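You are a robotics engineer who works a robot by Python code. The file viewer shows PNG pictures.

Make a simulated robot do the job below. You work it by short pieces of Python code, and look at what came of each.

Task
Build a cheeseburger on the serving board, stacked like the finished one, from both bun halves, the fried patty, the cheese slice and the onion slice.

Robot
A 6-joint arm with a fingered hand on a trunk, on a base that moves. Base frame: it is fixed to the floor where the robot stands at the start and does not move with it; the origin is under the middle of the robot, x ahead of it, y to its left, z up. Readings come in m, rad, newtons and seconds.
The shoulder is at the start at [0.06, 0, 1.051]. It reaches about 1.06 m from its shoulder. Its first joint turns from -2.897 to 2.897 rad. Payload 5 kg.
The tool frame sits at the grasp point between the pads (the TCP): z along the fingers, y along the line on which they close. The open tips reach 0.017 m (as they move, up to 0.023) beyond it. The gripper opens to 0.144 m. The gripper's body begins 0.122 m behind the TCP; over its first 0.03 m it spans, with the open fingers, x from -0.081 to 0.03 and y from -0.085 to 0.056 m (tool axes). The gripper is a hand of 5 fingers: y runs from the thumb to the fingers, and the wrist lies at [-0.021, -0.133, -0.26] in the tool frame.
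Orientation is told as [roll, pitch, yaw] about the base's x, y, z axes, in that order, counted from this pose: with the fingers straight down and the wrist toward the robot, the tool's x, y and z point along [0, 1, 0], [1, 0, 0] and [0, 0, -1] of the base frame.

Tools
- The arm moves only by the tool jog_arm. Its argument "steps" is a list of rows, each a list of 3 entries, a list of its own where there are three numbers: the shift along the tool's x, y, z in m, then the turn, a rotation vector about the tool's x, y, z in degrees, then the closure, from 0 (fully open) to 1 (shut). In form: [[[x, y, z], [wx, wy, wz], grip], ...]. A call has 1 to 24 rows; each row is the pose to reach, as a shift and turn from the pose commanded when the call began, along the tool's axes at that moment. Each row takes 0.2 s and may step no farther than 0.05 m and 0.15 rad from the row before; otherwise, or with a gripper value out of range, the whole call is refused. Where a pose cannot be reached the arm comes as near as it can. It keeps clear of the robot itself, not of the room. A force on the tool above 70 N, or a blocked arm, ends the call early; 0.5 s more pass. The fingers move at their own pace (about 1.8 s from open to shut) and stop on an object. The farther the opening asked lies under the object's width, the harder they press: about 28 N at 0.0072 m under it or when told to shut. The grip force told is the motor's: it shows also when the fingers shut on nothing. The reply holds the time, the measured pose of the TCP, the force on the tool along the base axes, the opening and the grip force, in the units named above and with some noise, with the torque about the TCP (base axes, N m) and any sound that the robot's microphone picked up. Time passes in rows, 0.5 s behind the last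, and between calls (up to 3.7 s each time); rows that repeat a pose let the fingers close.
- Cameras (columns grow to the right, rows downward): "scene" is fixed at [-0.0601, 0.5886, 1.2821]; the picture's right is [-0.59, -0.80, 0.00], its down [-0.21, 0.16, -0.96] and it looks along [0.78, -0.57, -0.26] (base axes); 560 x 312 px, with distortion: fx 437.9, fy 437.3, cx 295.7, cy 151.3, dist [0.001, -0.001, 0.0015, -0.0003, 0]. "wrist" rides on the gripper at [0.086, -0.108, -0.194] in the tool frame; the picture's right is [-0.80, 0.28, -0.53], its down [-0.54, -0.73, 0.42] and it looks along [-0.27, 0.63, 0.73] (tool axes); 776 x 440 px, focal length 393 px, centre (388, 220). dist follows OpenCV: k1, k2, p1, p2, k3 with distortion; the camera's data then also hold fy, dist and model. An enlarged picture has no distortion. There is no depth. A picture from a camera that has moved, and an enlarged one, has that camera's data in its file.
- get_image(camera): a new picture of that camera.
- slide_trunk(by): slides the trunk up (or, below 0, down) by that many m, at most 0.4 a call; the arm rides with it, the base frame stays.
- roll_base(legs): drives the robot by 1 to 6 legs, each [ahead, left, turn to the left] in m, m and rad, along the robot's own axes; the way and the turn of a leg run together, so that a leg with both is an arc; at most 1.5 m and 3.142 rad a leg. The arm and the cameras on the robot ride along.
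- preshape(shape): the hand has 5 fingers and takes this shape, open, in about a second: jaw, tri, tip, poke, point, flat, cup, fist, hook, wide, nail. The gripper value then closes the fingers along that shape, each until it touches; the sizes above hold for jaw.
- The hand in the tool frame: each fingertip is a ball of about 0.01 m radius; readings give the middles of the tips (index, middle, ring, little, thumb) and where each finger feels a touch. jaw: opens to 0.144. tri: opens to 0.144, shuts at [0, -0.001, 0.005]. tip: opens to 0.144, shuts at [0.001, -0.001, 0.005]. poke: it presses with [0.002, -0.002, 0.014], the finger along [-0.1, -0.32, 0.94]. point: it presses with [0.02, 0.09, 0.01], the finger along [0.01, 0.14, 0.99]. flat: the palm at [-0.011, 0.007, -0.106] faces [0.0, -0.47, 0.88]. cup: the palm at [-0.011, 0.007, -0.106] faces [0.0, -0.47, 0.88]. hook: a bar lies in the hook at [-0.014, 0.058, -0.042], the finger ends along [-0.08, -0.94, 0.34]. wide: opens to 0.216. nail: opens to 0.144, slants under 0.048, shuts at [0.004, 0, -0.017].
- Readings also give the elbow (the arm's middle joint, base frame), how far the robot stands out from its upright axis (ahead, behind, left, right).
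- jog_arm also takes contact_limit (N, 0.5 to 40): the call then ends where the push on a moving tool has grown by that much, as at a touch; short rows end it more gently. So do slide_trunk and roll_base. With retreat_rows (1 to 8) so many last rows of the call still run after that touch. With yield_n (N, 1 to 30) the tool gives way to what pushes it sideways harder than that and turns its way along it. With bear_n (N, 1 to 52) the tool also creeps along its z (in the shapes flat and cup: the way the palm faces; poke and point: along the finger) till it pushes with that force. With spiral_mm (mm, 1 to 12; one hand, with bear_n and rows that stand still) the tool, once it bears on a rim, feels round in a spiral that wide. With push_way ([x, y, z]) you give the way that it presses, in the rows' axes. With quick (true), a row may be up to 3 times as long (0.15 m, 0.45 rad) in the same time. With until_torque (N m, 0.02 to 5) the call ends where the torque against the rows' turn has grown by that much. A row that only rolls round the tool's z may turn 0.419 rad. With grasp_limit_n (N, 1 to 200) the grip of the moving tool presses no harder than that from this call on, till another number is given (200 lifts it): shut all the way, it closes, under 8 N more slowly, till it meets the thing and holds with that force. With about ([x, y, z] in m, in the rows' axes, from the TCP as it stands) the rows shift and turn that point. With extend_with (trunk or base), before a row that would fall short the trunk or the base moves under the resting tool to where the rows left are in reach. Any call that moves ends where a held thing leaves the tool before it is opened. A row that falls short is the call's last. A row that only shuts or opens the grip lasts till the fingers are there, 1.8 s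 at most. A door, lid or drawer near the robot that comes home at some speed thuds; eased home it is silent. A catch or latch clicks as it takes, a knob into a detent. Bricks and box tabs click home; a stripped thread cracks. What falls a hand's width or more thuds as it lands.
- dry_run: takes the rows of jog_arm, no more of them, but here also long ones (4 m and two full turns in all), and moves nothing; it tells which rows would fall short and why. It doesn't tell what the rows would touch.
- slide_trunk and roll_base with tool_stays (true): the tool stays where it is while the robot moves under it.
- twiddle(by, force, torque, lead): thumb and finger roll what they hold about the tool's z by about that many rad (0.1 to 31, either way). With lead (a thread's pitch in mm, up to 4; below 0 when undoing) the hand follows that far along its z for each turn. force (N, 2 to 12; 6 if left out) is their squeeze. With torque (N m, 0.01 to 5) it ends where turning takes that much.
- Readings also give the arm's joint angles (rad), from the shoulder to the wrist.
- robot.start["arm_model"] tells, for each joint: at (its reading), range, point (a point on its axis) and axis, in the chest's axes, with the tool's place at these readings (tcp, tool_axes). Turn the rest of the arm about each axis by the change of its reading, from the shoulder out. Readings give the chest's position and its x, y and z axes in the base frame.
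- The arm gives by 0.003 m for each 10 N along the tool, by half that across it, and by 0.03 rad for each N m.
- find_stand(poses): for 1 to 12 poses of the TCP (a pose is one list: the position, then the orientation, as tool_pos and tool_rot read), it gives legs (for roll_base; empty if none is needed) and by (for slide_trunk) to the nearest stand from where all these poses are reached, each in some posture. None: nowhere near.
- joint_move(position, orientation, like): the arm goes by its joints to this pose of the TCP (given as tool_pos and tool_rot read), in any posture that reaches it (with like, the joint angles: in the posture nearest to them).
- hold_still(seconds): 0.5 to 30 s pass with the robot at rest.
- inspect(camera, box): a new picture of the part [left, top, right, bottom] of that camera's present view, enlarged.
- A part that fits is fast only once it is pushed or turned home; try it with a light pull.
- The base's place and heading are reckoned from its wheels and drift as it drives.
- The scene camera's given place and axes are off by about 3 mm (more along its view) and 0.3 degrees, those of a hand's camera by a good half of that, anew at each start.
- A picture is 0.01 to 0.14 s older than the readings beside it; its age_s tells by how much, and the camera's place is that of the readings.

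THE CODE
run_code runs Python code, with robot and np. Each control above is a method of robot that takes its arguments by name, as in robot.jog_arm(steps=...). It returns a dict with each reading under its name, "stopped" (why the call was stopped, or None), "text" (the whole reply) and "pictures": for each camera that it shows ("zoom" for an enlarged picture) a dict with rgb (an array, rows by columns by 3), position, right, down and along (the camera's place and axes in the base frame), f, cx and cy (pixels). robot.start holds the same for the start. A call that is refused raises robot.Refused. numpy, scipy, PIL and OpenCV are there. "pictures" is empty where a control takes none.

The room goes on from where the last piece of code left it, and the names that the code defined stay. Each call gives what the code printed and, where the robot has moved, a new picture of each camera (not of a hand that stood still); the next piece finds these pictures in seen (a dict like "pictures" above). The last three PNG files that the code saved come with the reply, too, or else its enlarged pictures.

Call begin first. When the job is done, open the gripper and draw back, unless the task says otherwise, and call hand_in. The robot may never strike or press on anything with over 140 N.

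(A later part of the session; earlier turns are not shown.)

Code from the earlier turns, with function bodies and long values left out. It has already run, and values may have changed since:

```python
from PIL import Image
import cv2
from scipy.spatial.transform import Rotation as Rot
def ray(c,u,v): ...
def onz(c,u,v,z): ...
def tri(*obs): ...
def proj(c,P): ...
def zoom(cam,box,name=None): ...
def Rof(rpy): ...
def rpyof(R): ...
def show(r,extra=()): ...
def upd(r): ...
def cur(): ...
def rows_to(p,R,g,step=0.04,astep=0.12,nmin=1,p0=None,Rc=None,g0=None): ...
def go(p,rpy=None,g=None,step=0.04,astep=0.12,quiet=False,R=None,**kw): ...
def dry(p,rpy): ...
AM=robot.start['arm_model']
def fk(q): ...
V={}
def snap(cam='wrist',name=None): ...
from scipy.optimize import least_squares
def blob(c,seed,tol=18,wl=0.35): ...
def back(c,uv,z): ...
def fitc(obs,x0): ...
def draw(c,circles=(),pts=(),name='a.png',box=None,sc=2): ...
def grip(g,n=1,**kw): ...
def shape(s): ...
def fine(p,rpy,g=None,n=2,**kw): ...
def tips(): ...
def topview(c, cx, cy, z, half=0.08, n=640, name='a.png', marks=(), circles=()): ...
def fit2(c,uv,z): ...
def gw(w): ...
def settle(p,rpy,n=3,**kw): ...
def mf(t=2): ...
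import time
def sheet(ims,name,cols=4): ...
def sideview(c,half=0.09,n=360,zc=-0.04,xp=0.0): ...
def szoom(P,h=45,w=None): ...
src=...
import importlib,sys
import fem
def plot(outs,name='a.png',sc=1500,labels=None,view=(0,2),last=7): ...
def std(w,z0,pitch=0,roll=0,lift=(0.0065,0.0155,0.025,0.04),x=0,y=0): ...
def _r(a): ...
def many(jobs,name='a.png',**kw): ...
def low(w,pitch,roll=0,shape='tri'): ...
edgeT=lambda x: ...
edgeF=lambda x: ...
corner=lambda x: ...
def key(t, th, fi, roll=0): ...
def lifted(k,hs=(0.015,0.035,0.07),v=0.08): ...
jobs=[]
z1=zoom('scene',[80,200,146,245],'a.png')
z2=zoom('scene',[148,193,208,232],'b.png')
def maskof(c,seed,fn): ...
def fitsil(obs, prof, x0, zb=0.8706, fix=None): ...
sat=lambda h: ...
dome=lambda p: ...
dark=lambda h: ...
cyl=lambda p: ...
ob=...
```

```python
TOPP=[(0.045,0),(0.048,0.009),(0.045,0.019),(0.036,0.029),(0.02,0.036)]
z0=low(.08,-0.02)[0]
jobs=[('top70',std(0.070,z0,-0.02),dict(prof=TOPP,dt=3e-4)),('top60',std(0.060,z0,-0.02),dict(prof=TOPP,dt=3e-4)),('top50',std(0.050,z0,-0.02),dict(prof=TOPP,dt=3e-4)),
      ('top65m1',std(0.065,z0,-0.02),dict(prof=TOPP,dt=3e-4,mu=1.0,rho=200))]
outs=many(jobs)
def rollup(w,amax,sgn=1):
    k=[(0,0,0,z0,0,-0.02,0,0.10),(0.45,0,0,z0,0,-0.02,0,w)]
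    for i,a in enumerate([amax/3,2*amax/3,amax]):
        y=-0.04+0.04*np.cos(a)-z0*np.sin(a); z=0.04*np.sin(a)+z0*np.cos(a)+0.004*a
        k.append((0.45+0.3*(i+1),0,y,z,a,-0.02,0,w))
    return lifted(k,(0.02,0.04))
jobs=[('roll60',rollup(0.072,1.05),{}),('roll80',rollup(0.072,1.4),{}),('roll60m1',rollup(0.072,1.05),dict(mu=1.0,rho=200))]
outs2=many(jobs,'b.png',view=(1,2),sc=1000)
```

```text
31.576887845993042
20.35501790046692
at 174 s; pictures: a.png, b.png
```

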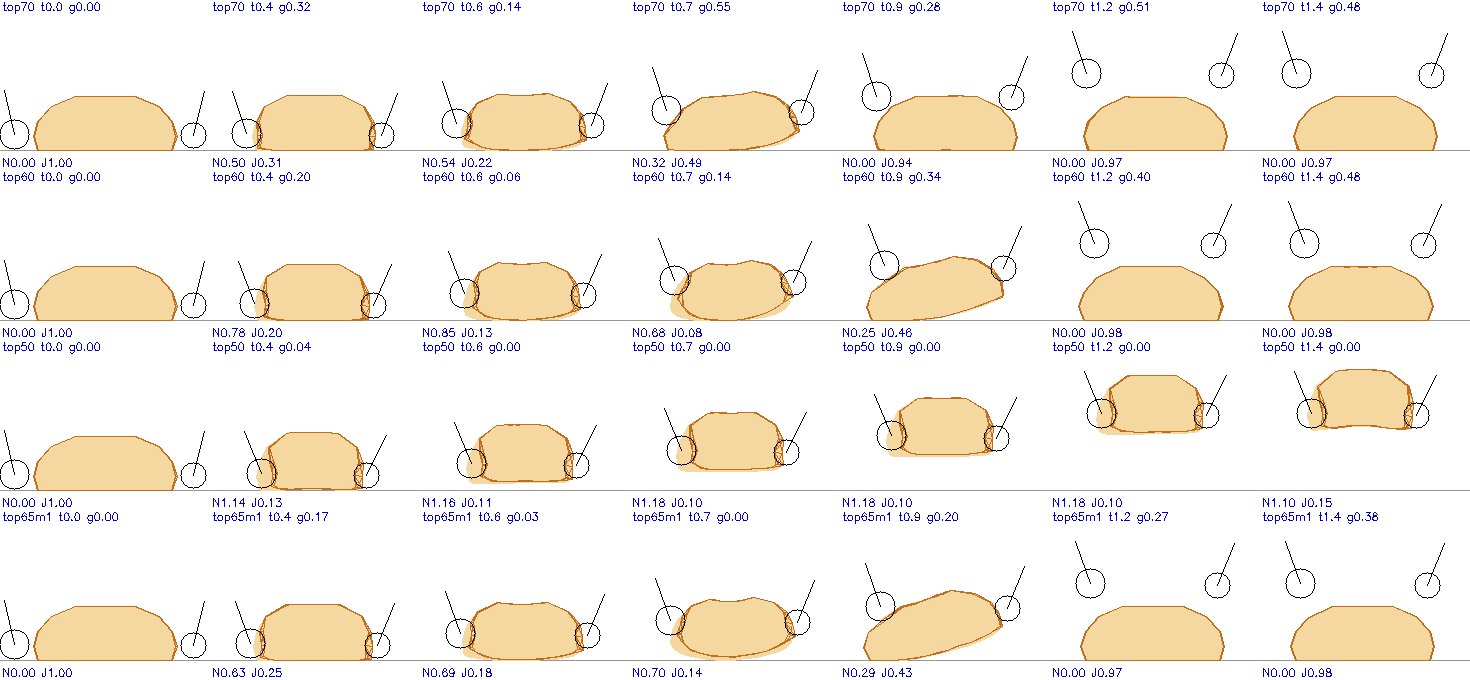

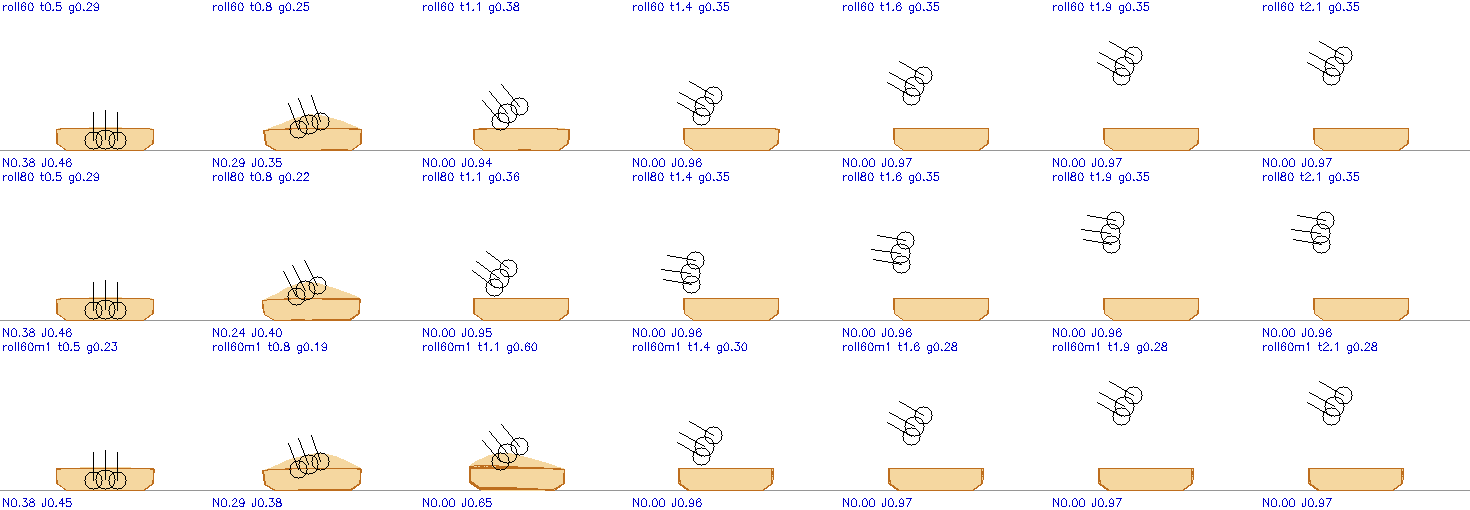

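```python
src2=src.replace("    xs={'tri'","""    if shape=='nail':
        sf=np.radians(np.interp(w,[0.046,0.05,0.06,0.07,0.1],[66,62,45,26,15])); st=np.radians(np.interp(w,[0.046,0.05,0.06,0.07,0.1],[72,62,35,18,12]))
        hf=np.interp(w,[0.046,0.07],[0.0015,0]); ht=np.interp(w,[0.046,0.07],[0.004,0])
        a=np.array([0,w/2+0.009,0.0075-hf]); out.append((a,a+0.03*np.array([0,np.sin(sf),-np.cos(sf)]),0.009))
        a=np.array([0,-w/2-0.0105,0.0045-ht]); out.append((a,a+0.03*np.array([0,-np.sin(st),-np.cos(st)]),0.0102))
        return out
    xs={'tri'""")
open('fem.py','w').write(src2); importlib.reload(fem)
def std2(w,z0,pitch=-0.02,**k):
    return lifted([(0,0,0,z0,0,pitch,0,0.10),(0.35,0,0,z0,0,pitch,0,0.075),(0.7,0,0,z0,0,pitch,0,w)],(0.008,0.02,0.045),v=0.06)
jobs=[('Bnail46',std2(0.046,z0),dict(shape='nail')),('Bnail55',std2(0.055,z0),dict(shape='nail')),
      ('Tnail55',std2(0.055,z0),dict(shape='nail',prof=TOPP,dt=3e-4)),('Ttip60',std2(0.06,z0),dict(shape='tip',prof=TOPP,dt=3e-4)),
      ('Tjaw60',std2(0.06,z0),dict(shape='jaw',prof=TOPP,dt=3e-4)),
      ('Tthumbdn62',std2(0.062,low(.08,-0.09)[0],-0.09),dict(prof=TOPP,dt=3e-4,ground=edgeT))]
outs=many(jobs)
```

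```text
Traceback (most recent call last):
  File "code35", line 9, in <module>
    open('fem.py','w').write(src2); importlib.reload(fem)
                                    ~~~~~~~~~~~~~~~~^^^^^
ImportError: module fem not in sys.modules
at 174 s; pictures: none, as the robot has not moved
```

```python
import types
def loadfem(s):
    global fem
    fem=types.ModuleType('fem'); exec(s,fem.__dict__)
loadfem(src2)
def std2(w,z0,pitch=-0.02,**k):
    return lifted([(0,0,0,z0,0,pitch,0,0.10),(0.35,0,0,z0,0,pitch,0,0.075),(0.7,0,0,z0,0,pitch,0,w)],(0.008,0.02,0.045),v=0.06)
jobs=[('Bnail46',std2(0.046,z0),dict(shape='nail')),('Bnail55',std2(0.055,z0),dict(shape='nail')),
      ('Tnail55',std2(0.055,z0),dict(shape='nail',prof=TOPP,dt=3e-4)),('Ttip60',std2(0.06,z0),dict(shape='tip',prof=TOPP,dt=3e-4)),
      ('Tjaw60',std2(0.06,z0),dict(shape='jaw',prof=TOPP,dt=3e-4)),
      ('Tthumbdn62',std2(0.062,low(.08,-0.09)[0],-0.09),dict(prof=TOPP,dt=3e-4,ground=edgeT))]
outs=many(jobs)
```

```text
51.45349311828613
at 174 s; pictures: a.png
```

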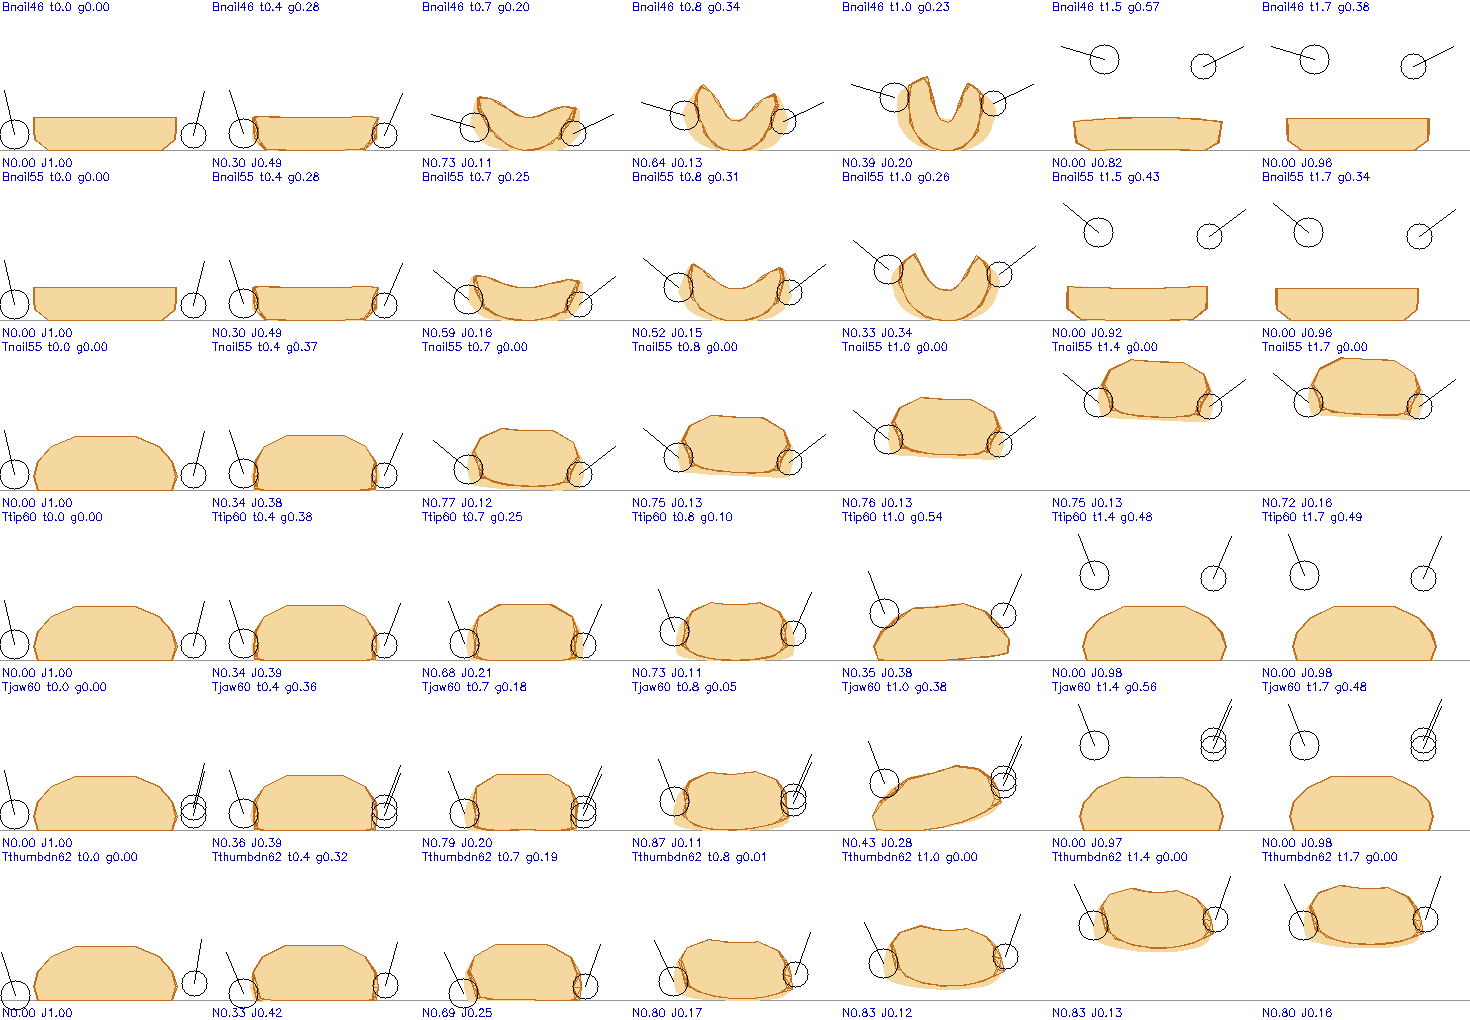

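```python
src3=src2.replace("damp=12):","damp=12,step=None):").replace("        prev=cs; f+=St@fs","""        if step is not None:
            if it==0: Ub=np.zeros_like(P)
            rb=0.002; qx=(step[0]+rb)-P[:,0]; qz=P[:,2]-(step[1]-rb); ox=np.maximum(qx,0); oz=np.maximum(qz,0); Lb=np.sqrt(ox*ox+oz*oz)
            sd=Lb+np.minimum(np.maximum(qx,qz),0)-rb
            nb=np.where((Lb>1e-9)[:,None],np.c_[-ox,0*ox,oz]/(Lb[:,None]+1e-12),np.where((qx>qz)[:,None],[-1,0,0],[0,0,1]))
            fb=20*np.maximum(-sd,0)[:,None]; Ub+=dP; Ub-=nb*(Ub*nb).sum(1)[:,None]; Ub*=np.minimum(1,mut*fb/(20*np.sqrt((Ub*Ub).sum(1))[:,None]+1e-12))
            fs+=fb*nb-20*Ub
        prev=cs; f+=St@fs""")
loadfem(src3)
def plot2(outs,labels,step,name='a.png',sc=1200,last=7):
    rows=[]
    for oi,o in enumerate(outs):
        ims=[]
        for l in o['log'][-last:]:
            x0=l['x'][:,0].mean()
            im=np.full((130,210,3),255,np.uint8); f=lambda p:(int(105+(p[0]-x0)*sc),int(115-p[2]*sc))
            cv2.line(im,(0,115),(210,115),(150,150,150),1); cv2.rectangle(im,f([step[0],0,step[1]]),f([1,0,0]),(120,80,30),-1)
            for tr in o['F']: cv2.fillPoly(im,[np.array([f(p) for p in l['x'][tr]])],(245,215,160))
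            X0=o['log'][0]['x']
            for tr in o['F']:
                if np.abs(X0[tr][:,1]).min()<0.002: cv2.polylines(im,[np.array([f(p) for p in l['x'][tr]])],True,(190,110,30),1)
            for a,b,r in l['cs']: cv2.circle(im,f(a),int(r*sc),(0,0,0),1); cv2.line(im,f(a),f(b),(0,0,0),1)
            cv2.putText(im,'%s t%.1f N%.2f J%.2f'%(labels[oi],l['t'],np.linalg.norm(l['ft'][-1]),l['J']),(2,10),0,.36,(0,0,200),1); ims.append(im)
        while len(ims)<last: ims.append(ims[0]*0+255)
        rows.append(np.concatenate(ims,1))
    Image.fromarray(np.concatenate(rows,0)).save(name)
def ramp(d,hf,ht2):
    # d: half distance of ball centres
    def kk(t,x,zt,zf):
        dx=np.sqrt((2*d)**2-(zf-zt)**2)/2; return key(t,(x-dx,zt),(x+dx,zf))
    return [key(0,(-0.06,0.012),(0.06,0.011)),kk(0.35,0,0.012,0.011),kk(0.7,0,0.012,hf),kk(1.05,0.025,0.012,hf),kk(1.35,0.045,ht2-0.008,hf),kk(1.7,0.07,ht2,hf-0.004),kk(2.1,0.105,ht2,0.029),kk(2.5,0.135,0.028,0.027)]
STEP=(0.07,0.016); outs=[];lab=[]
for d,hf,ht2,mut in [(0.046,0.031,0.028,0.4),(0.046,0.031,0.028,0.8),(0.048,0.029,0.028,0.6),(0.044,0.034,0.03,0.6)]:
    outs.append(fem.run(ramp(d,hf,ht2),E=2600,rho=250,mu=0.7,mut=mut,ns=1,step=STEP)); lab.append('%d %d %.1f'%(d*1e3,hf*1e3,mut))
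plot2(outs,lab,STEP)
```

```text
at 174 s; pictures: a.png
```

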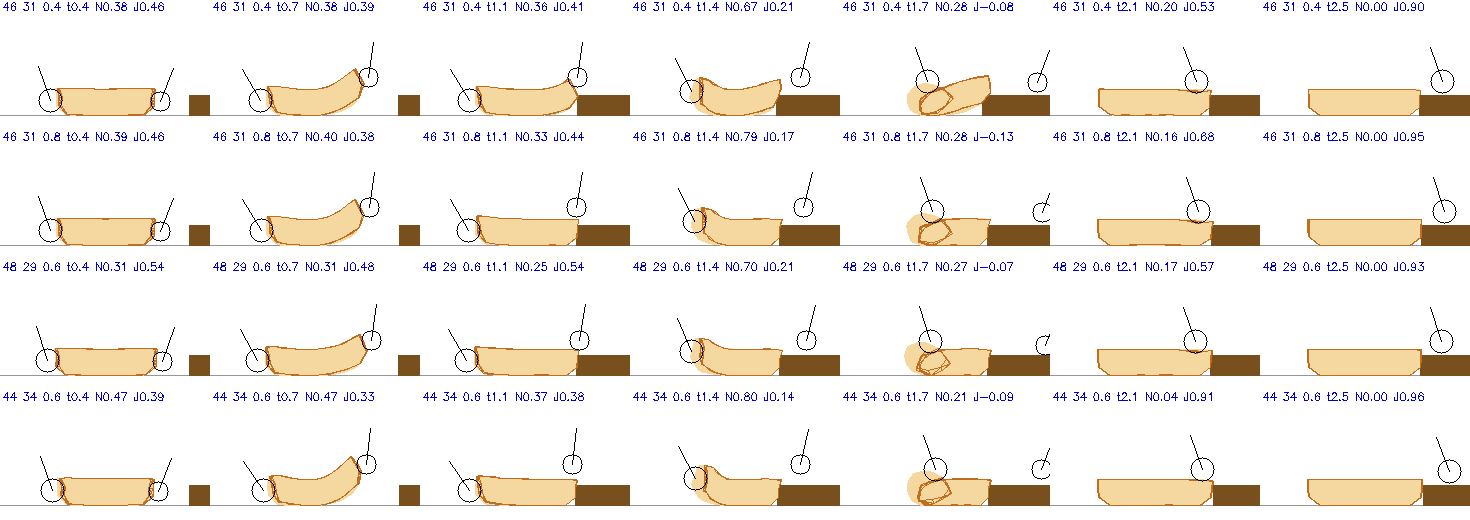

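```python
def path(pts,dt=0.22):
    return [key(i*dt,a,b) for i,(a,b) in enumerate(pts)]
def fU(xp,zp,xa,za,xb,gap,zf=0.014,ang=0.5):
    # fingers under at +x side; thumb pins at xp
    L=gap+0.0195
    return lifted(path([((xp,0.034),(0.06,0.0098)),((xp,zp),(0.056,0.0098)),((xp,zp),(0.046,0.0098)),((xp,zp),(xa,za)),((xp,zp),(xb,0.0098)),((xb-L*np.cos(ang),zf+L*np.sin(ang)),(xb,zf))]),(0.02,0.05,0.09),v=0.1)
def tU(xp,zp,xa,za,xb,gap,zf=0.015,ang=0.5,z0=0.011):
    L=gap+0.0195
    return lifted(path([((-0.062,z0),(-xp,0.033)),((-0.058,z0),(-xp,zp)),((-0.046,z0),(-xp,zp)),((-xa,za),(-xp,zp)),((-xb,0.011),(-xp,zp)),((-xb,zf),(-xb+L*np.cos(ang),zf+L*np.sin(ang)))]),(0.02,0.05,0.09),v=0.1)
jobs=[('f1',fU(0.008,0.024,0.042,0.024,0.034,0.008),{}),
      ('f2',fU(0.0,0.024,0.036,0.028,0.028,0.008),{}),
      ('f3',fU(0.012,0.024,0.045,0.022,0.038,0.006),{}),
      ('t1',tU(0.008,0.024,0.042,0.024,0.034,0.008),{}),
      ('t2',tU(0.0,0.024,0.036,0.028,0.028,0.008),{}),
      ]
outs=many(jobs,last=9,sc=1100)
```

```text
31.931758403778076
at 174 s; pictures: a.png
```

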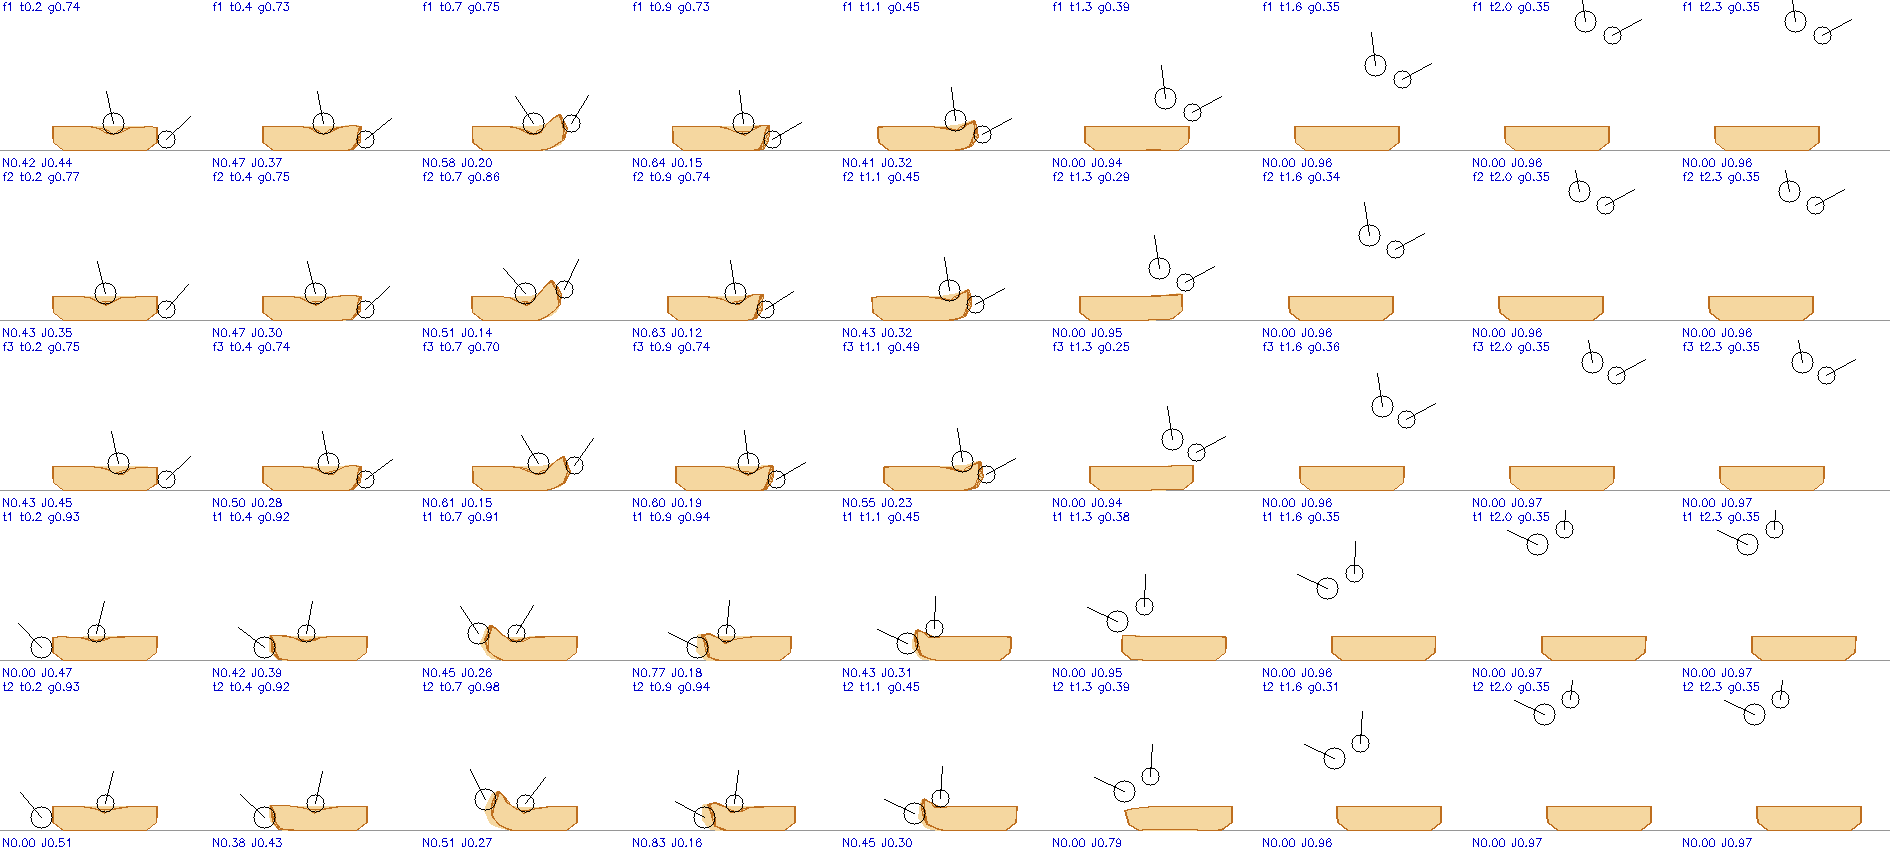

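```python
def fV(xp,zp,za,gap,dz=0.0,zp2=None,z0=0.0098,x2=None):
    L=gap+0.0195; zp2=zp2 or zp; x2=xp if x2 is None else x2
    return lifted(path([((xp,0.034),(0.06,z0)),((xp,zp),(0.056,z0)),((xp,zp),(0.046,z0)),((xp,zp),(0.5*(0.046+xp+L)+0.002,za)),((x2,zp2),(x2+np.sqrt(L*L-dz*dz),zp2+dz))],0.25),(0.02,0.05,0.09),v=0.1)
def tV(xp,zp,za,gap,dz=0.0,zp2=None,z0=0.011,x2=None):
    L=gap+0.0195; zp2=zp2 or zp; x2=xp if x2 is None else x2
    return lifted(path([((-0.062,z0),(-xp,0.033)),((-0.058,z0),(-xp,zp)),((-0.046,z0),(-xp,zp)),((-0.5*(0.046+xp+L)-0.002,za),(-xp,zp)),((-x2-np.sqrt(L*L-dz*dz),zp2+dz),(-x2,zp2))],0.25),(0.02,0.05,0.09),v=0.1)
jobs=[('f1',fV(0.0,0.024,0.026,0.006,0.004),{}),
      ('f2',fV(0.0,0.024,0.030,0.006,0.004,0.032),{}),
      ('f3',fV(-0.008,0.024,0.030,0.006,0.0,0.034,x2=-0.002),{}),
      ('t1',tV(0.0,0.024,0.026,0.006,0.004),{}),
      ('t2',tV(0.0,0.024,0.030,0.006,0.004,0.032),{}),
      ('t3',tV(0.0,0.025,0.026,0.006,0.0,0.028,z0=0.004),dict(ground=edgeT)),
      ]
outs=many(jobs,last=8,sc=1100)
```

```text
42.67615365982056
at 174 s; pictures: a.png
```

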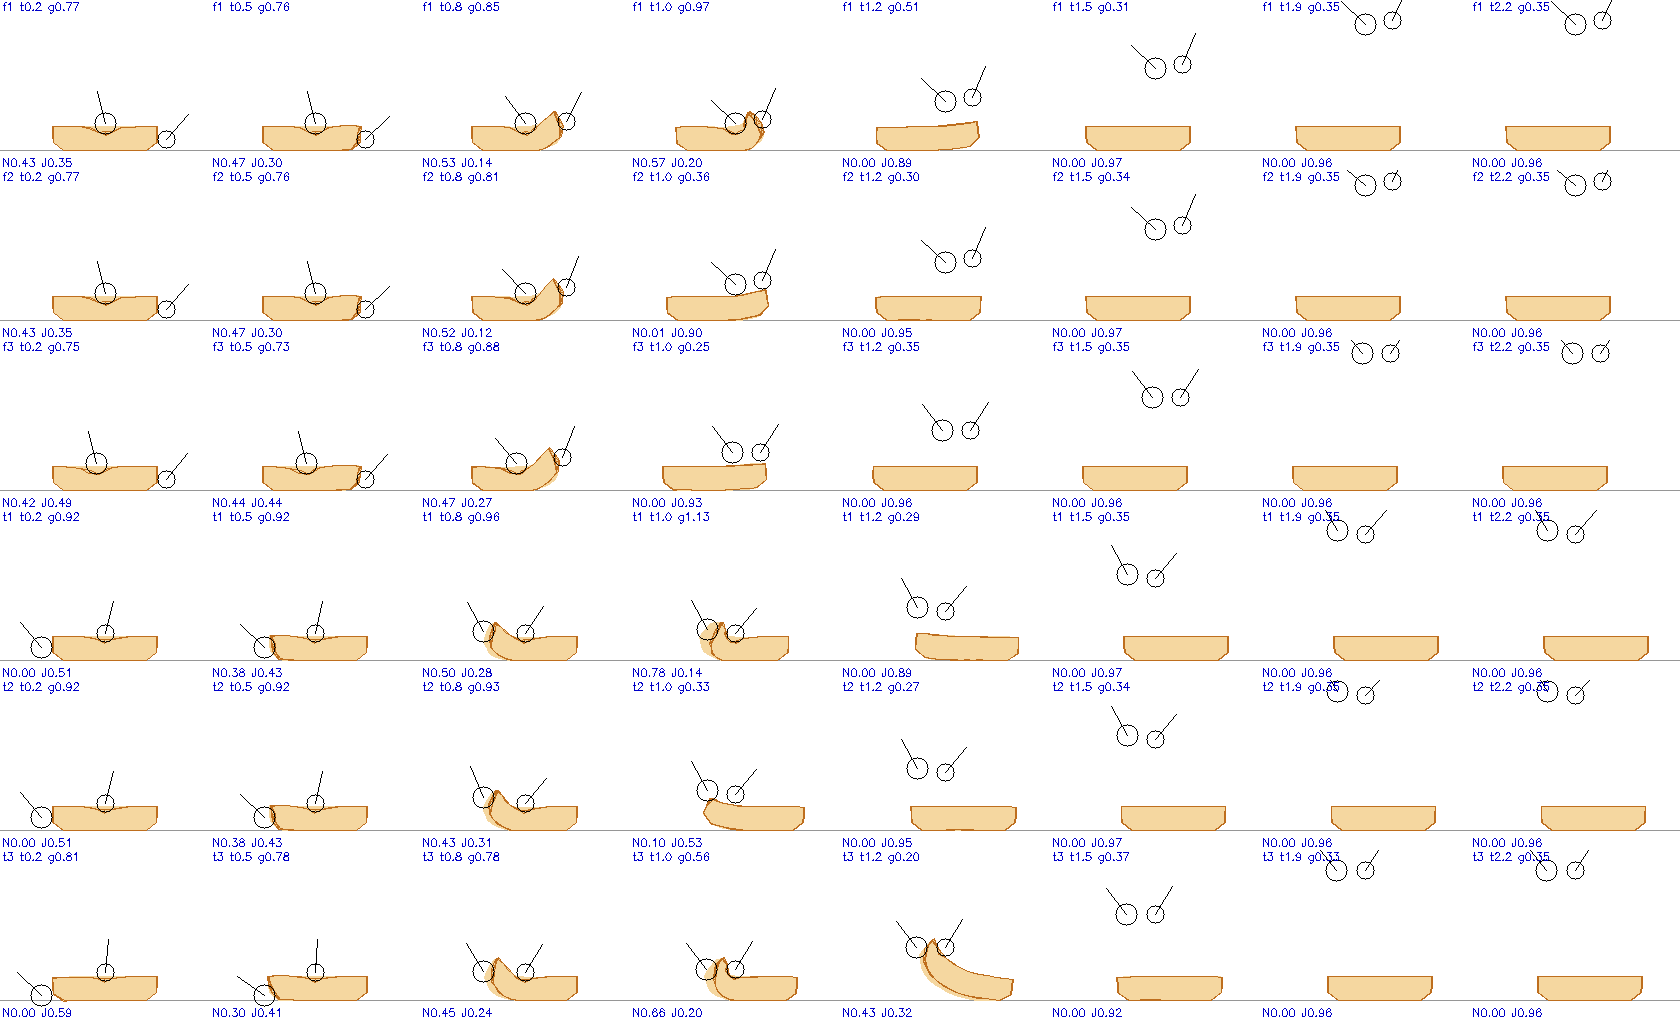

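```python
def edge(e,h,sg=1): return (lambda x:np.where(sg*x[:,0]>e,0,-h))
def tE(e,h,xp,zp,gap,ang,z0=None,zt=None,mirror=False,xin=None):
    z0=-h+0.011 if z0 is None else z0; L=gap+0.0195; xin=e-0.011 if xin is None else xin; zt=0.016 if zt is None else zt
    pts=[((-0.062,z0),(xp,0.033)),((-0.058,z0),(xp,zp)),((-0.042,z0),(xp,zp)),((xin,z0),(xp,zp)),((xp-L*np.cos(ang),zt),(xp,zt+L*np.sin(ang)))]
    if mirror: pts=[((-b[0],b[1]),(-a[0],a[1]-0.001)) for a,b in pts]
    return lifted(path(pts,0.25),(0.02,0.05,0.09),v=0.1)
e=-0.0145
jobs=[('t',tE(e,0.0075,0.004,0.024,0.006,0.45),dict(ground=edge(e,0.0075))),
      ('t m1',tE(e,0.0075,0.004,0.024,0.006,0.45),dict(ground=edge(e,0.0075),mu=1.1)),
      ('t b',tE(e,0.0075,-0.004,0.024,0.006,0.6,zt=0.012),dict(ground=edge(e,0.0075))),
      ('f',tE(e,0.0075,0.004,0.025,0.004,0.45,mirror=True),dict(ground=edge(e,0.0075,-1))),
      ('f b',tE(e,0.0075,-0.004,0.025,0.004,0.6,zt=0.012,mirror=True),dict(ground=edge(e,0.0075,-1))),
      ('f table',tE(e,0.05,-0.006,0.03,0.008,0.8,z0=-0.012,zt=0.008,mirror=True),dict(ground=edge(e,0.05,-1))),
      ]
outs=many(jobs,last=8,sc=1100)
```

```text
35.87443685531616
at 174 s; pictures: a.png
```

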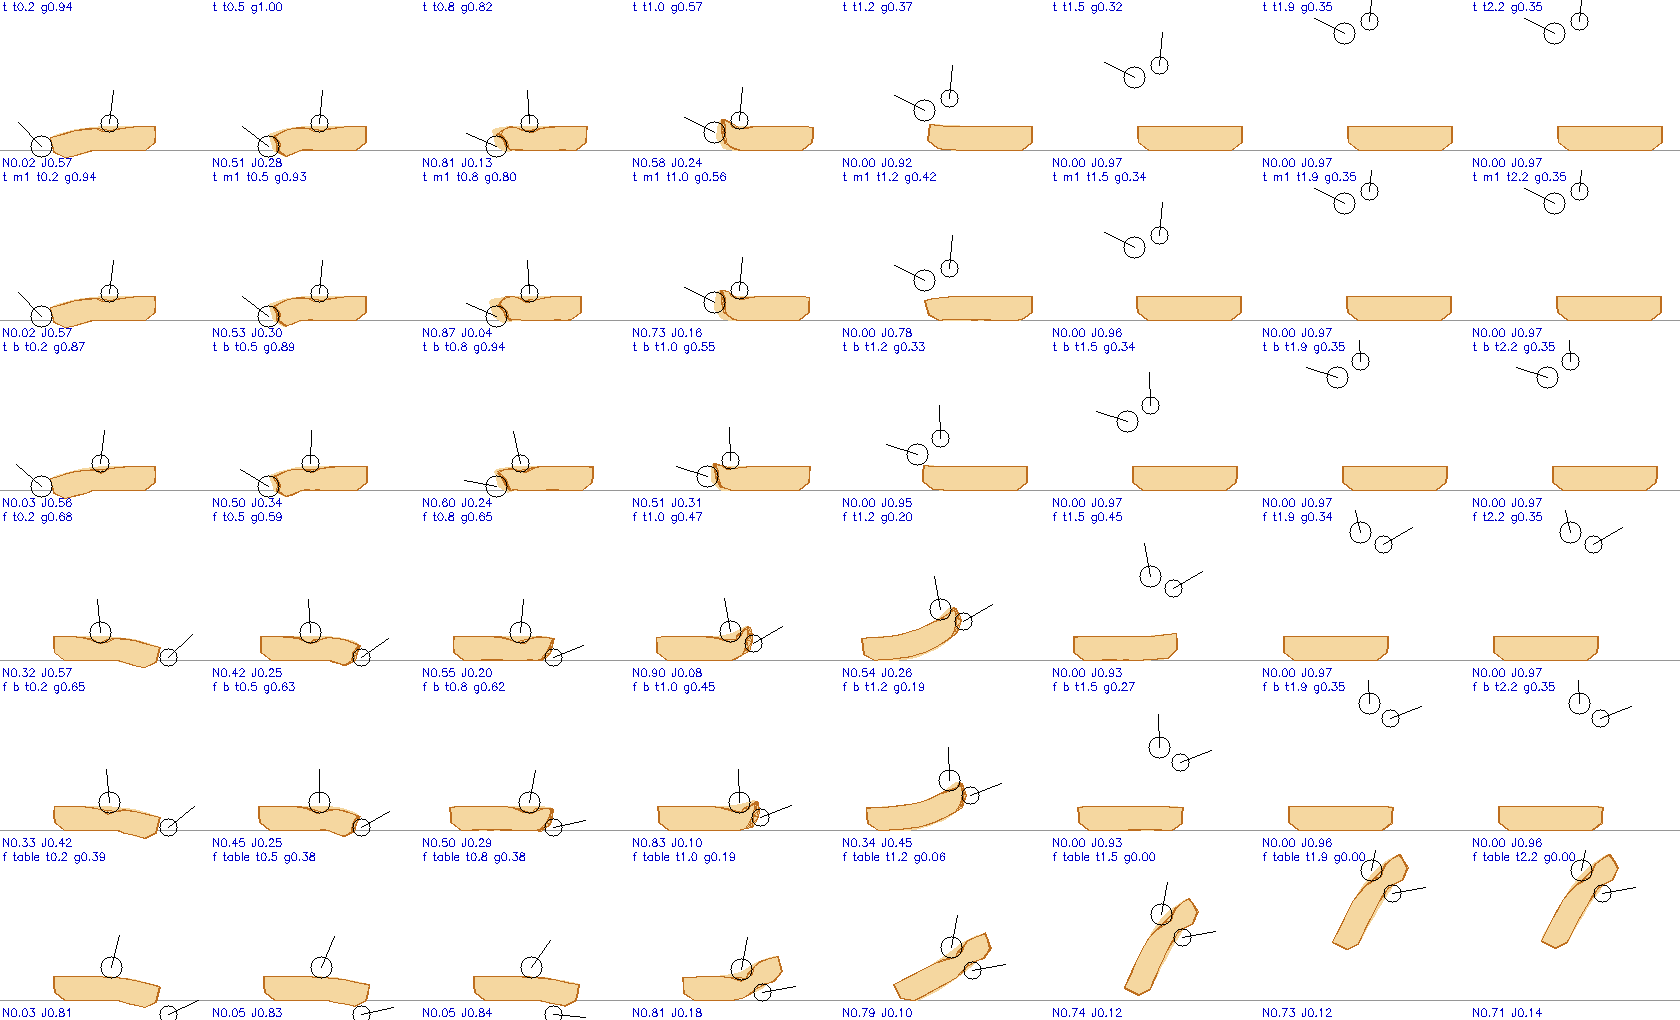

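```python
RNG=np.array(AM['range'])
def ik(p,R,q0,chest,head=0.0):
    Rh=Rot.from_euler('z',head).as_matrix(); pl=Rh.T@(np.array(p)-chest); Rl=Rh.T@R; idx=[0,1,3,4,5,6]
    def res(x):
        q=np.zeros(7);q[idx]=x; a,B,_=fk(q); return np.r_[a-pl,0.3*Rot.from_matrix(B@Rl.T).as_rotvec()]
    s=least_squares(res,np.clip(np.array(q0)[idx],RNG[idx,0]+1e-4,RNG[idx,1]-1e-4),bounds=(RNG[idx,0],RNG[idx,1])); q=np.zeros(7);q[idx]=s.x
    return q,np.linalg.norm(s.fun)
qn=np.array([-0.2,-0.1,0,2.1,0,0.6,-0.4]); qf=np.array([-0.2,-0.3,0,2.1,0,1.2,2.4])
for chest in [np.array([0.0,0,1.05]),np.array([-0.03,0,0.95]),np.array([0.05,-0.15,0.98])]:
    print(chest)
    for p,rpy,q0 in [([0.69,0.134,0.888],[0,0,0.13],qn),([0.525,0.113,0.88],[0,0,0.13],qn),([0.51,0.11,0.87],[0,0.87,np.pi+0.13],qf),([0.45,0.10,0.86],[0,0.87,np.pi+0.13],qf),([0.55,0.10,1.05],[0,0.87,np.pi+0.13],qf)]:
        print('  ',p,*ik(p,Rof(rpy),q0,chest))
for p,rpy in [([0.97,-0.235,0.9],[0,0.87,np.pi+0.13]),([0.97,-0.235,0.9],[0,0.87,np.pi-0.3]),([0.97,-0.235,1.05],[0,0.87,np.pi-0.1])]:
    print(p,*ik(p,Rof(rpy),qf,np.array([0.17,0,1.05])))
# table front edge from wrist views
c=snap(name='a.png'); V['edge1']=c
```

```text
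[0.   0.   1.05]
   [0.69, 0.134, 0.888] [-0.1882  0.3594  0.      1.8681 -0.209   0.3139  0.0929] 1.562734217048571e-09
   [0.525, 0.113, 0.88] [-0.218  -0.0308  0.      2.3946 -0.4171  0.1665  0.4007] 1.239193500417195e-12
   [0.51, 0.11, 0.87] [-0.2531 -0.0085  0.      2.3611 -0.1008  0.6664  3.002 ] 0.023104453475092254
   [0.45, 0.1, 0.86] [-0.2579 -0.1525  0.      2.5425 -0.0709  0.6212  3.002 ] 0.02569181648749875
   [0.55, 0.1, 1.05] [-0.2755 -0.1457  0.      2.0224 -0.3754  1.2264  2.9638] 1.0406030034248902e-07
[-0.03  0.    0.95]
   [0.69, 0.134, 0.888] [-0.1778  0.3158  0.      1.6614 -0.2116  0.6031 -0.0663] 3.0898646247480397e-12
   [0.525, 0.113, 0.88] [-0.2006 -0.1212  0.      2.2014 -0.2269  0.4851  0.0283] 1.0781042099233633e-12
   [0.51, 0.11, 0.87] [-0.2738 -0.0922  0.      2.166  -0.2707  0.9962  3.002 ] 0.011044566098005039
   [0.45, 0.1, 0.86] [-0.2798 -0.2564  0.      2.3451 -0.255   0.979   3.002 ] 0.014495847220543446
   [0.55, 0.1, 1.05] [-0.256  -0.0893  0.      1.7221 -0.4765  1.5303  2.8248] 2.43999476002686e-12
[ 0.05 -0.15  0.98]
   [0.69, 0.134, 0.888] [-0.4985  0.2766  0.      1.7924 -0.613   0.5864  0.5613] 1.0943425450374594e-14
   [0.525, 0.113, 0.88] [-0.6657 -0.1079  0.      2.2691 -0.8351  0.5869  0.9133] 3.566483153668762e-12
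   [0.51, 0.11, 0.87] [-0.5001 -0.0802  0.      2.2163 -0.0789  0.96    3.002 ] 0.07975574156597004
   [0.45, 0.1, 0.86] [-0.521  -0.2287  0.      2.3915 -0.0336  0.9243  3.002 ] 0.08832755206476879
   [0.55, 0.1, 1.05] [-0.5546 -0.084   0.      1.7457 -0.473   1.5794  3.002 ] 0.04543171568533017
[0.97, -0.235, 0.9] [ 0.3506  0.7502  0.      1.1931 -0.1994  1.1764  2.2831] 1.737703440007691e-09
[0.97, -0.235, 0.9] [ 0.2769  0.7434  0.      1.2043 -0.3152  1.1368  2.8582] 8.343305831684011e-10
[0.97, -0.235, 1.05] [ 0.3114  0.6695  0.      0.9572 -0.4039  1.5426  2.4695] 9.392806459897562e-14
at 174 s; pictures: a.png
```

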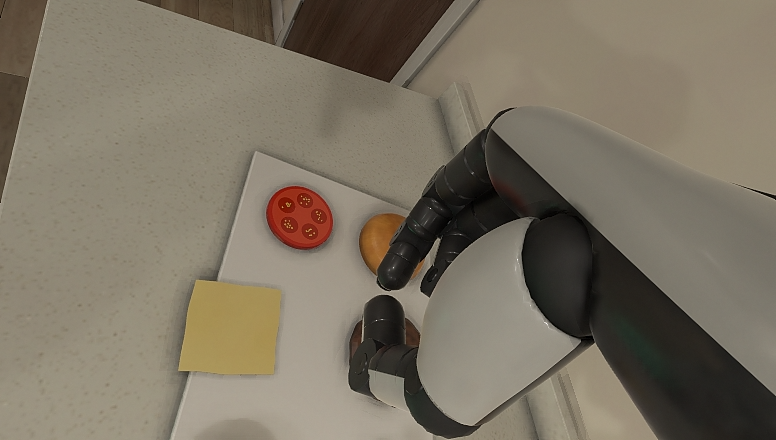

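```python
src4=src3.replace("qx=(step[0]+rb)-P[:,0]","qx=P[:,0]-(step[0]-rb)").replace("np.c_[-ox,0*ox,oz]","np.c_[ox,0*ox,oz]").replace("[-1,0,0],[0,0,1]","[1,0,0],[0,0,1]").replace("fs+=fb*nb-20*Ub","fs+=fb*nb-20*Ub; gb=fb.sum()").replace("g=fn.sum()","g=fn.sum()+(gb if step is not None else 0)").replace("rb=0.002","rb=0.003")
loadfem(src4)
def tab(e,gap,ang,zf=0.004,lay=True,dx=-0.11):
    L=gap+0.0195; xf=e+0.013; c,s=np.cos(ang),np.sin(ang)
    def P(xf,zf,L): return ((xf-L*c,zf+L*s),(xf,zf))
    L0=0.075
    pts=[P(xf+0.04,-0.02,L0),P(xf,-0.02,L0),P(xf,-0.008,0.055),P(xf,zf,L),P(xf-0.01,0.03,L),P(xf-0.03,0.08,L)]
    k=[key(t,*p) for t,p in zip([0,0.3,0.5,0.8,1.1,1.6],pts)]
    more=[P(xf-0.13,0.08,L),P(xf-0.13,0.055,L),P(xf-0.112,0.03,L),P(xf-0.105,0.011,L)]
    k+=[key(t,*p) for t,p in zip([2.3,2.6,2.9,3.2],more)]
    th=more[-1][0]
    k+=[key(3.6,(th[0],th[1]-0.006),(xf-0.065,0.011)),key(3.9,(th[0],0.05),(xf-0.06,0.02))]
    return k
t=time.time();outs=[];lab=[]
for e,gap,ang,mu,rho in [(0.011,0.012,0.85,0.7,250),(0.011,0.012,0.85,0.5,300),(0.013,0.010,0.85,1.1,250)]:
    outs.append(fem.run(tab(e,gap,ang),E=2600,rho=rho,mu=mu,mut=0.4,ns=1,step=(e,0.0),ground=lambda x:-1.0)); lab.append('%d m%.1f'%(gap*1e3,mu))
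def plot3(outs,labels,e,name='a.png',sc=1000,cols=6):
    ims=[]
    for oi,o in enumerate(outs):
        for l in o['log'][1:]:
            x0=l['x'][:,0].mean()
            im=np.full((170,200,3),255,np.uint8); f=lambda p:(int(90+(p[0]-x0)*sc),int(135-p[2]*sc))
            cv2.rectangle(im,f([e,0,0]),f([-1,0,-0.03]),(170,170,170),-1)
            for tr in o['F']: cv2.fillPoly(im,[np.array([f(p) for p in l['x'][tr]])],(245,215,160))
            X0=o['log'][0]['x']
            for tr in o['F']:
                if np.abs(X0[tr][:,1]).min()<0.002: cv2.polylines(im,[np.array([f(p) for p in l['x'][tr]])],True,(190,110,30),1)
            for a,b,r in l['cs']: cv2.circle(im,f(a),int(r*sc),(0,0,0),1); cv2.line(im,f(a),f(b),(0,0,0),1)
            cv2.putText(im,'%s t%.1f N%.2f J%.2f'%(labels[oi],l['t'],np.linalg.norm(l['ft'][-1]),l['J']),(2,10),0,.36,(0,0,200),1)
            cv2.putText(im,'x%.3f'%x0,(2,22),0,.36,(0,0,200),1); ims.append(im)
        while len(ims)%cols: ims.append(ims[0]*0+255)
    sheet(ims,name,cols)
plot3(outs,lab,0.011); print(time.time()-t)
qg=np.array([-1,-0.2,0,2.1,0,1.0,-2.3]); qh=np.array([-1,-0.2,0,2.1,-1,0.8,0.8])
for chest in [np.array([0.17,-0.2,1.05])]:
    for p,rpy,q0 in [([0.69,0.134,0.888],[0,0,0.13],qh),([0.525,0.113,0.88],[0,0,0.13],qh),([0.51,0.11,0.87],[0,0.87,np.pi+0.13],qg),([0.46,0.10,0.86],[0,0.87,np.pi+0.13],qg),([0.55,0.10,1.05],[0,0.87,np.pi+0.13],qg),([0.97,-0.235,0.9],[0,0.87,np.pi-0.5],qg),([0.97,-0.235,1.02],[0,0.87,np.pi-0.5],qg)]:
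        print('  ',p,*ik(p,Rof(rpy),q0,chest))
```

```text
68.76283669471741
   [0.69, 0.134, 0.888] [-0.729   0.2013  0.      2.0885 -1.0243  0.5222  1.206 ] 1.7905520161754656e-11
   [0.525, 0.113, 0.88] [-1.0275 -0.0942  0.      2.461  -1.1922  0.6797  1.5438] 2.360760031077937e-10
   [0.51, 0.11, 0.87] [-1.0886  0.0041  0.      2.3572 -0.4993  0.7807 -2.1633] 9.88554810846831e-10
   [0.46, 0.1, 0.86] [-1.21   -0.051   0.      2.4498 -0.5242  0.7688 -2.0122] 1.8721903031619376e-09
   [0.55, 0.1, 1.05] [-0.9796 -0.2072  0.      2.0801 -0.5588  1.3282 -2.5971] 1.2791886846704503e-08
   [0.97, -0.235, 0.9] [-0.0576  0.7072  0.      1.2647 -0.456   1.1532 -2.8309] 1.3758553962497642e-08
   [0.97, -0.235, 1.02] [-0.0576  0.634   0.      1.0865 -0.5462  1.4616 -2.9752] 5.9384697585117505e-09
at 174 s; pictures: a.png
```

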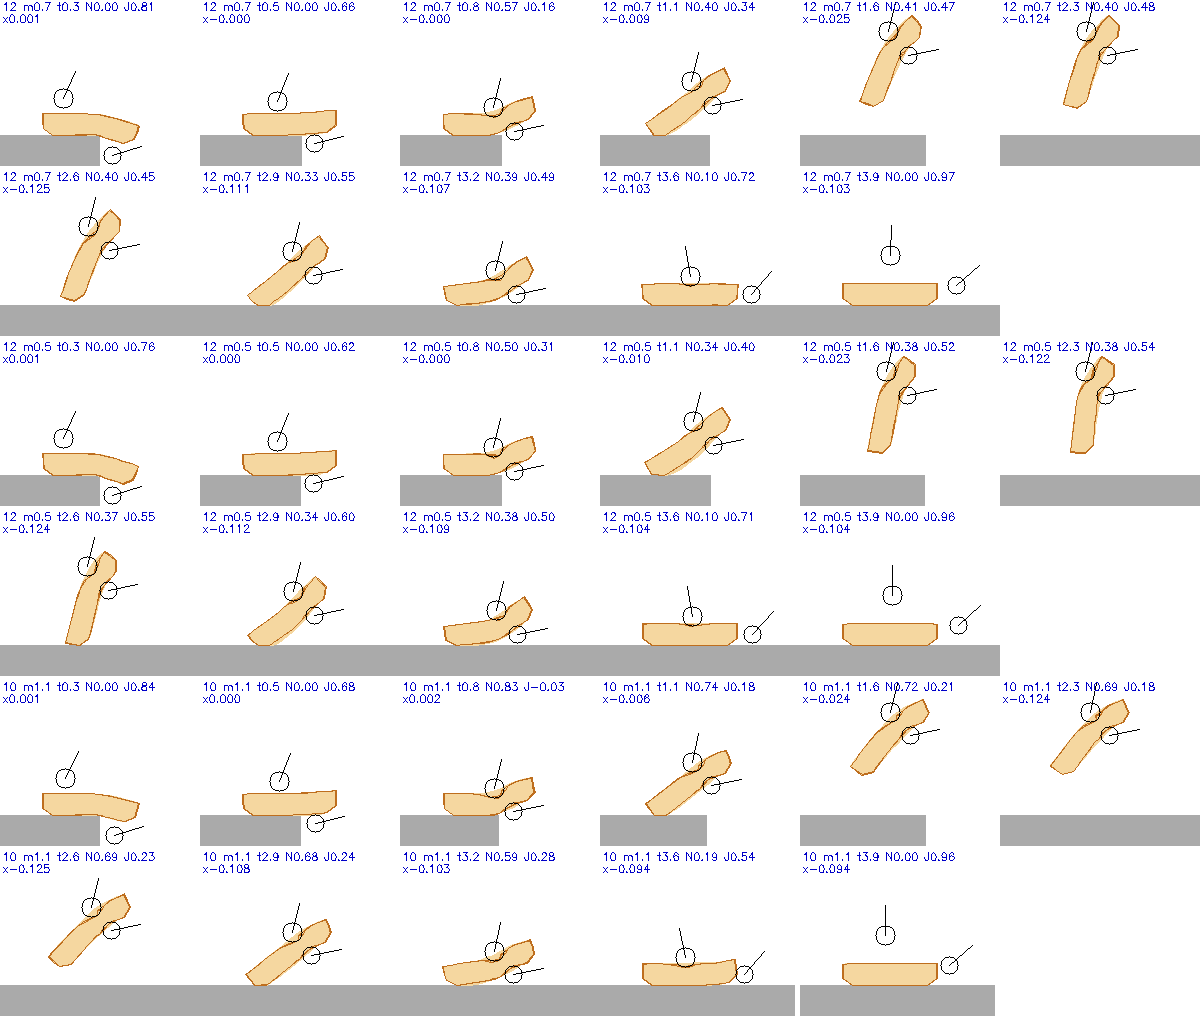

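```python
r=shape('tri')
r=go([0.72,0.25,1.08],[0,0,0.3])
r=upd(robot.roll_base(legs=[[0,-0.2,0]])); show(r,['robot x, y, heading','stands out'])
r=upd(robot.slide_trunk(by=-0.05,tool_stays=True)); show(r,['chest position'])
dry([0.68,0.08,1.02],[0,0,0.4])
r=fine([0.68,0.08,1.02],[0,0,0.4]); print(r['joint angles']); V['e1']=snap(name='a.png')
r=fine([0.62,0.10,1.02],[0,0,0.8]); print(r['joint angles']); V['e2']=snap()
```

```text
stop: None | pos [0.7196, 0.2509, 1.0804] rot [0.004, -0.002, 0.289] F [-0.4, 0.2, 0.2] w 0.1369 ff 0.1
stop: None | pos [0.7196, 0.0494, 1.0805] rot [0.007, -0.004, 0.29] F [-0.6, -0.6, 0.1] w 0.1369 ff 0.1
   robot x, y, heading [0.1647, -0.1941, 0.002]
   stands out [0.663, 0.319, 0.319, 0.319]
stop: None | pos [0.7202, 0.0502, 1.0811] rot [0.005, -0.002, 0.291] F [0.0, -0.7, 0.6] w 0.1369 ff 0.1
   chest position [0.1677, -0.1965, 1.0014]
every row is in reach
fingertips at the last pose, as now bent (base frame): [[0.749, 0.124, 1.014], [0.761, 0.101, 1.013], [0.685, 0.045, 1.098], [0.689, 0.029, 1.107], [0.604, 0.049, 1.016]]
stop: None | pos [0.6804, 0.0807, 1.0199] rot [0.002, 0.002, 0.4] F [-0.7, -0.1, 0.6] w 0.1369 ff 0.1
[-0.548, -0.134, 0.0, 1.991, -0.34, 0.756, 0.04]
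stop: None | pos [0.6202, 0.1002, 1.0203] rot [0.0, 0.0, 0.805] F [0.4, -0.3, -0.1] w 0.1369 ff 0.1
[-0.531, -0.222, 0.0, 2.072, 0.058, 0.791, -0.628]
at 184 s; pictures: scene, wrist, a.png
```

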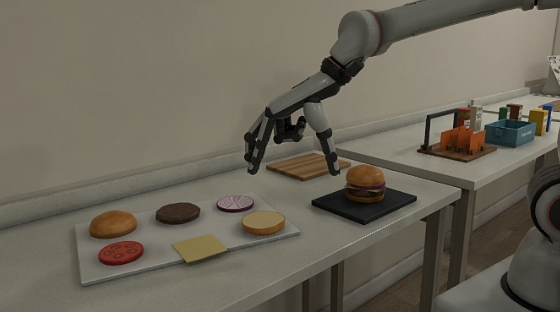

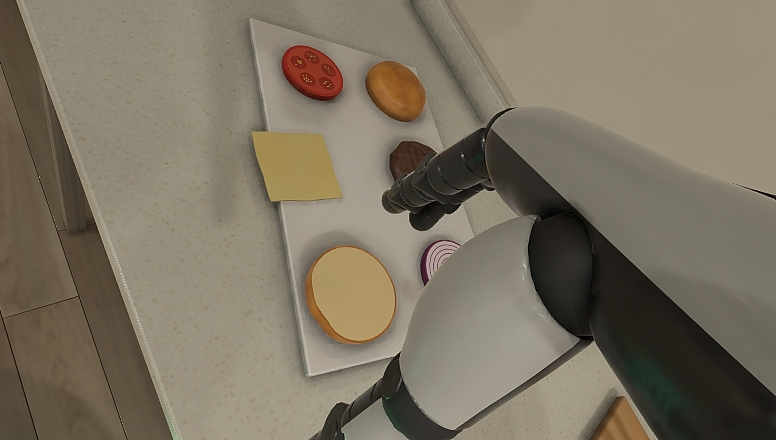

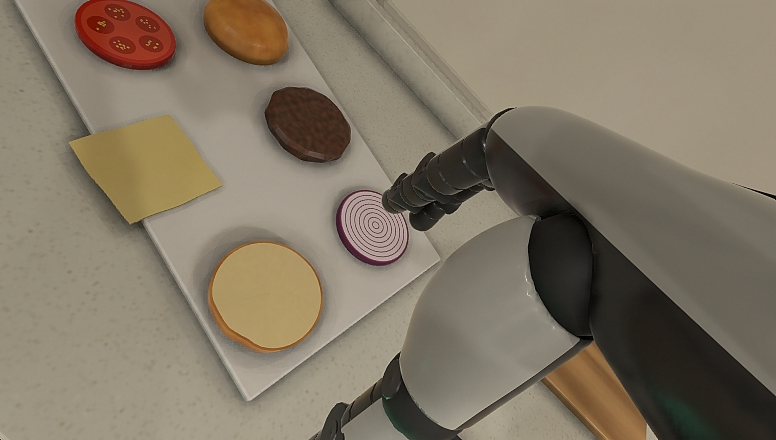

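```python
for k in ['e1','e2']:
    c=V[k]; print(fit2(c,blob(c,proj(c,[0.69,0.133,0.892]),10),0.892)[0])
print('onion',onz(V['e1'],375.5,225,0.8825),' was 0.8365 0.1215')
print('cheese',tri((V['e1'],222,185),(V['e2'],342,198)),' was 0.7262,0.24')
print('tray corner',tri((V['e1'],248,397),(V['e2'],308,374)))
r=fine([0.57,0.11,0.91],[0,0,0.8],g=gw(0.03),grasp_limit_n=10)
r=go([0.57,0.11,0.874],[0,0,0.8],step=0.002,contact_limit=2.5); print(r.get('touch'))
p,R=cur(); print([ (p+R@np.array(t))[2] for t in (r.get('touch') or []) if t is not None])
V['e3']=snap()
r=go([0.57,0.11,0.95],[0,0,0.8]); V['e4']=snap()
```

```text
[0.6896 0.131  0.0451]
[0.688  0.1311 0.0452]
onion [0.8371 0.1205 0.8825]  was 0.8365 0.1215
cheese (array([0.7328, 0.2444, 0.8613]), [0.0003, 0.0003])  was 0.7262,0.24
tray corner (array([0.6357, 0.0752, 0.855 ]), [0.0004, 0.0004])
stop: None | pos [0.5694, 0.1099, 0.9082] rot [-0.001, 0.006, 0.794] F [-0.2, 0.2, 0.2] w 0.0329 ff 4.4
stop: stopped in row 18: the force on the tool changed by as much as was asked; the commanded pose now lies on the row's line, as far along as the tool got | pos [0.5705, 0.1097, 0.8784] rot [0.001, 0.002, 0.802] F [0.7, 0.4, 0.6] w 0.0292 ff 0.1
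None
[]
stop: None | pos [0.57, 0.1106, 0.9494] rot [0.001, -0.009, 0.798] F [-0.1, -0.2, 0.3] w 0.0292 ff 0.1
at 193 s; pictures: scene, wrist
```

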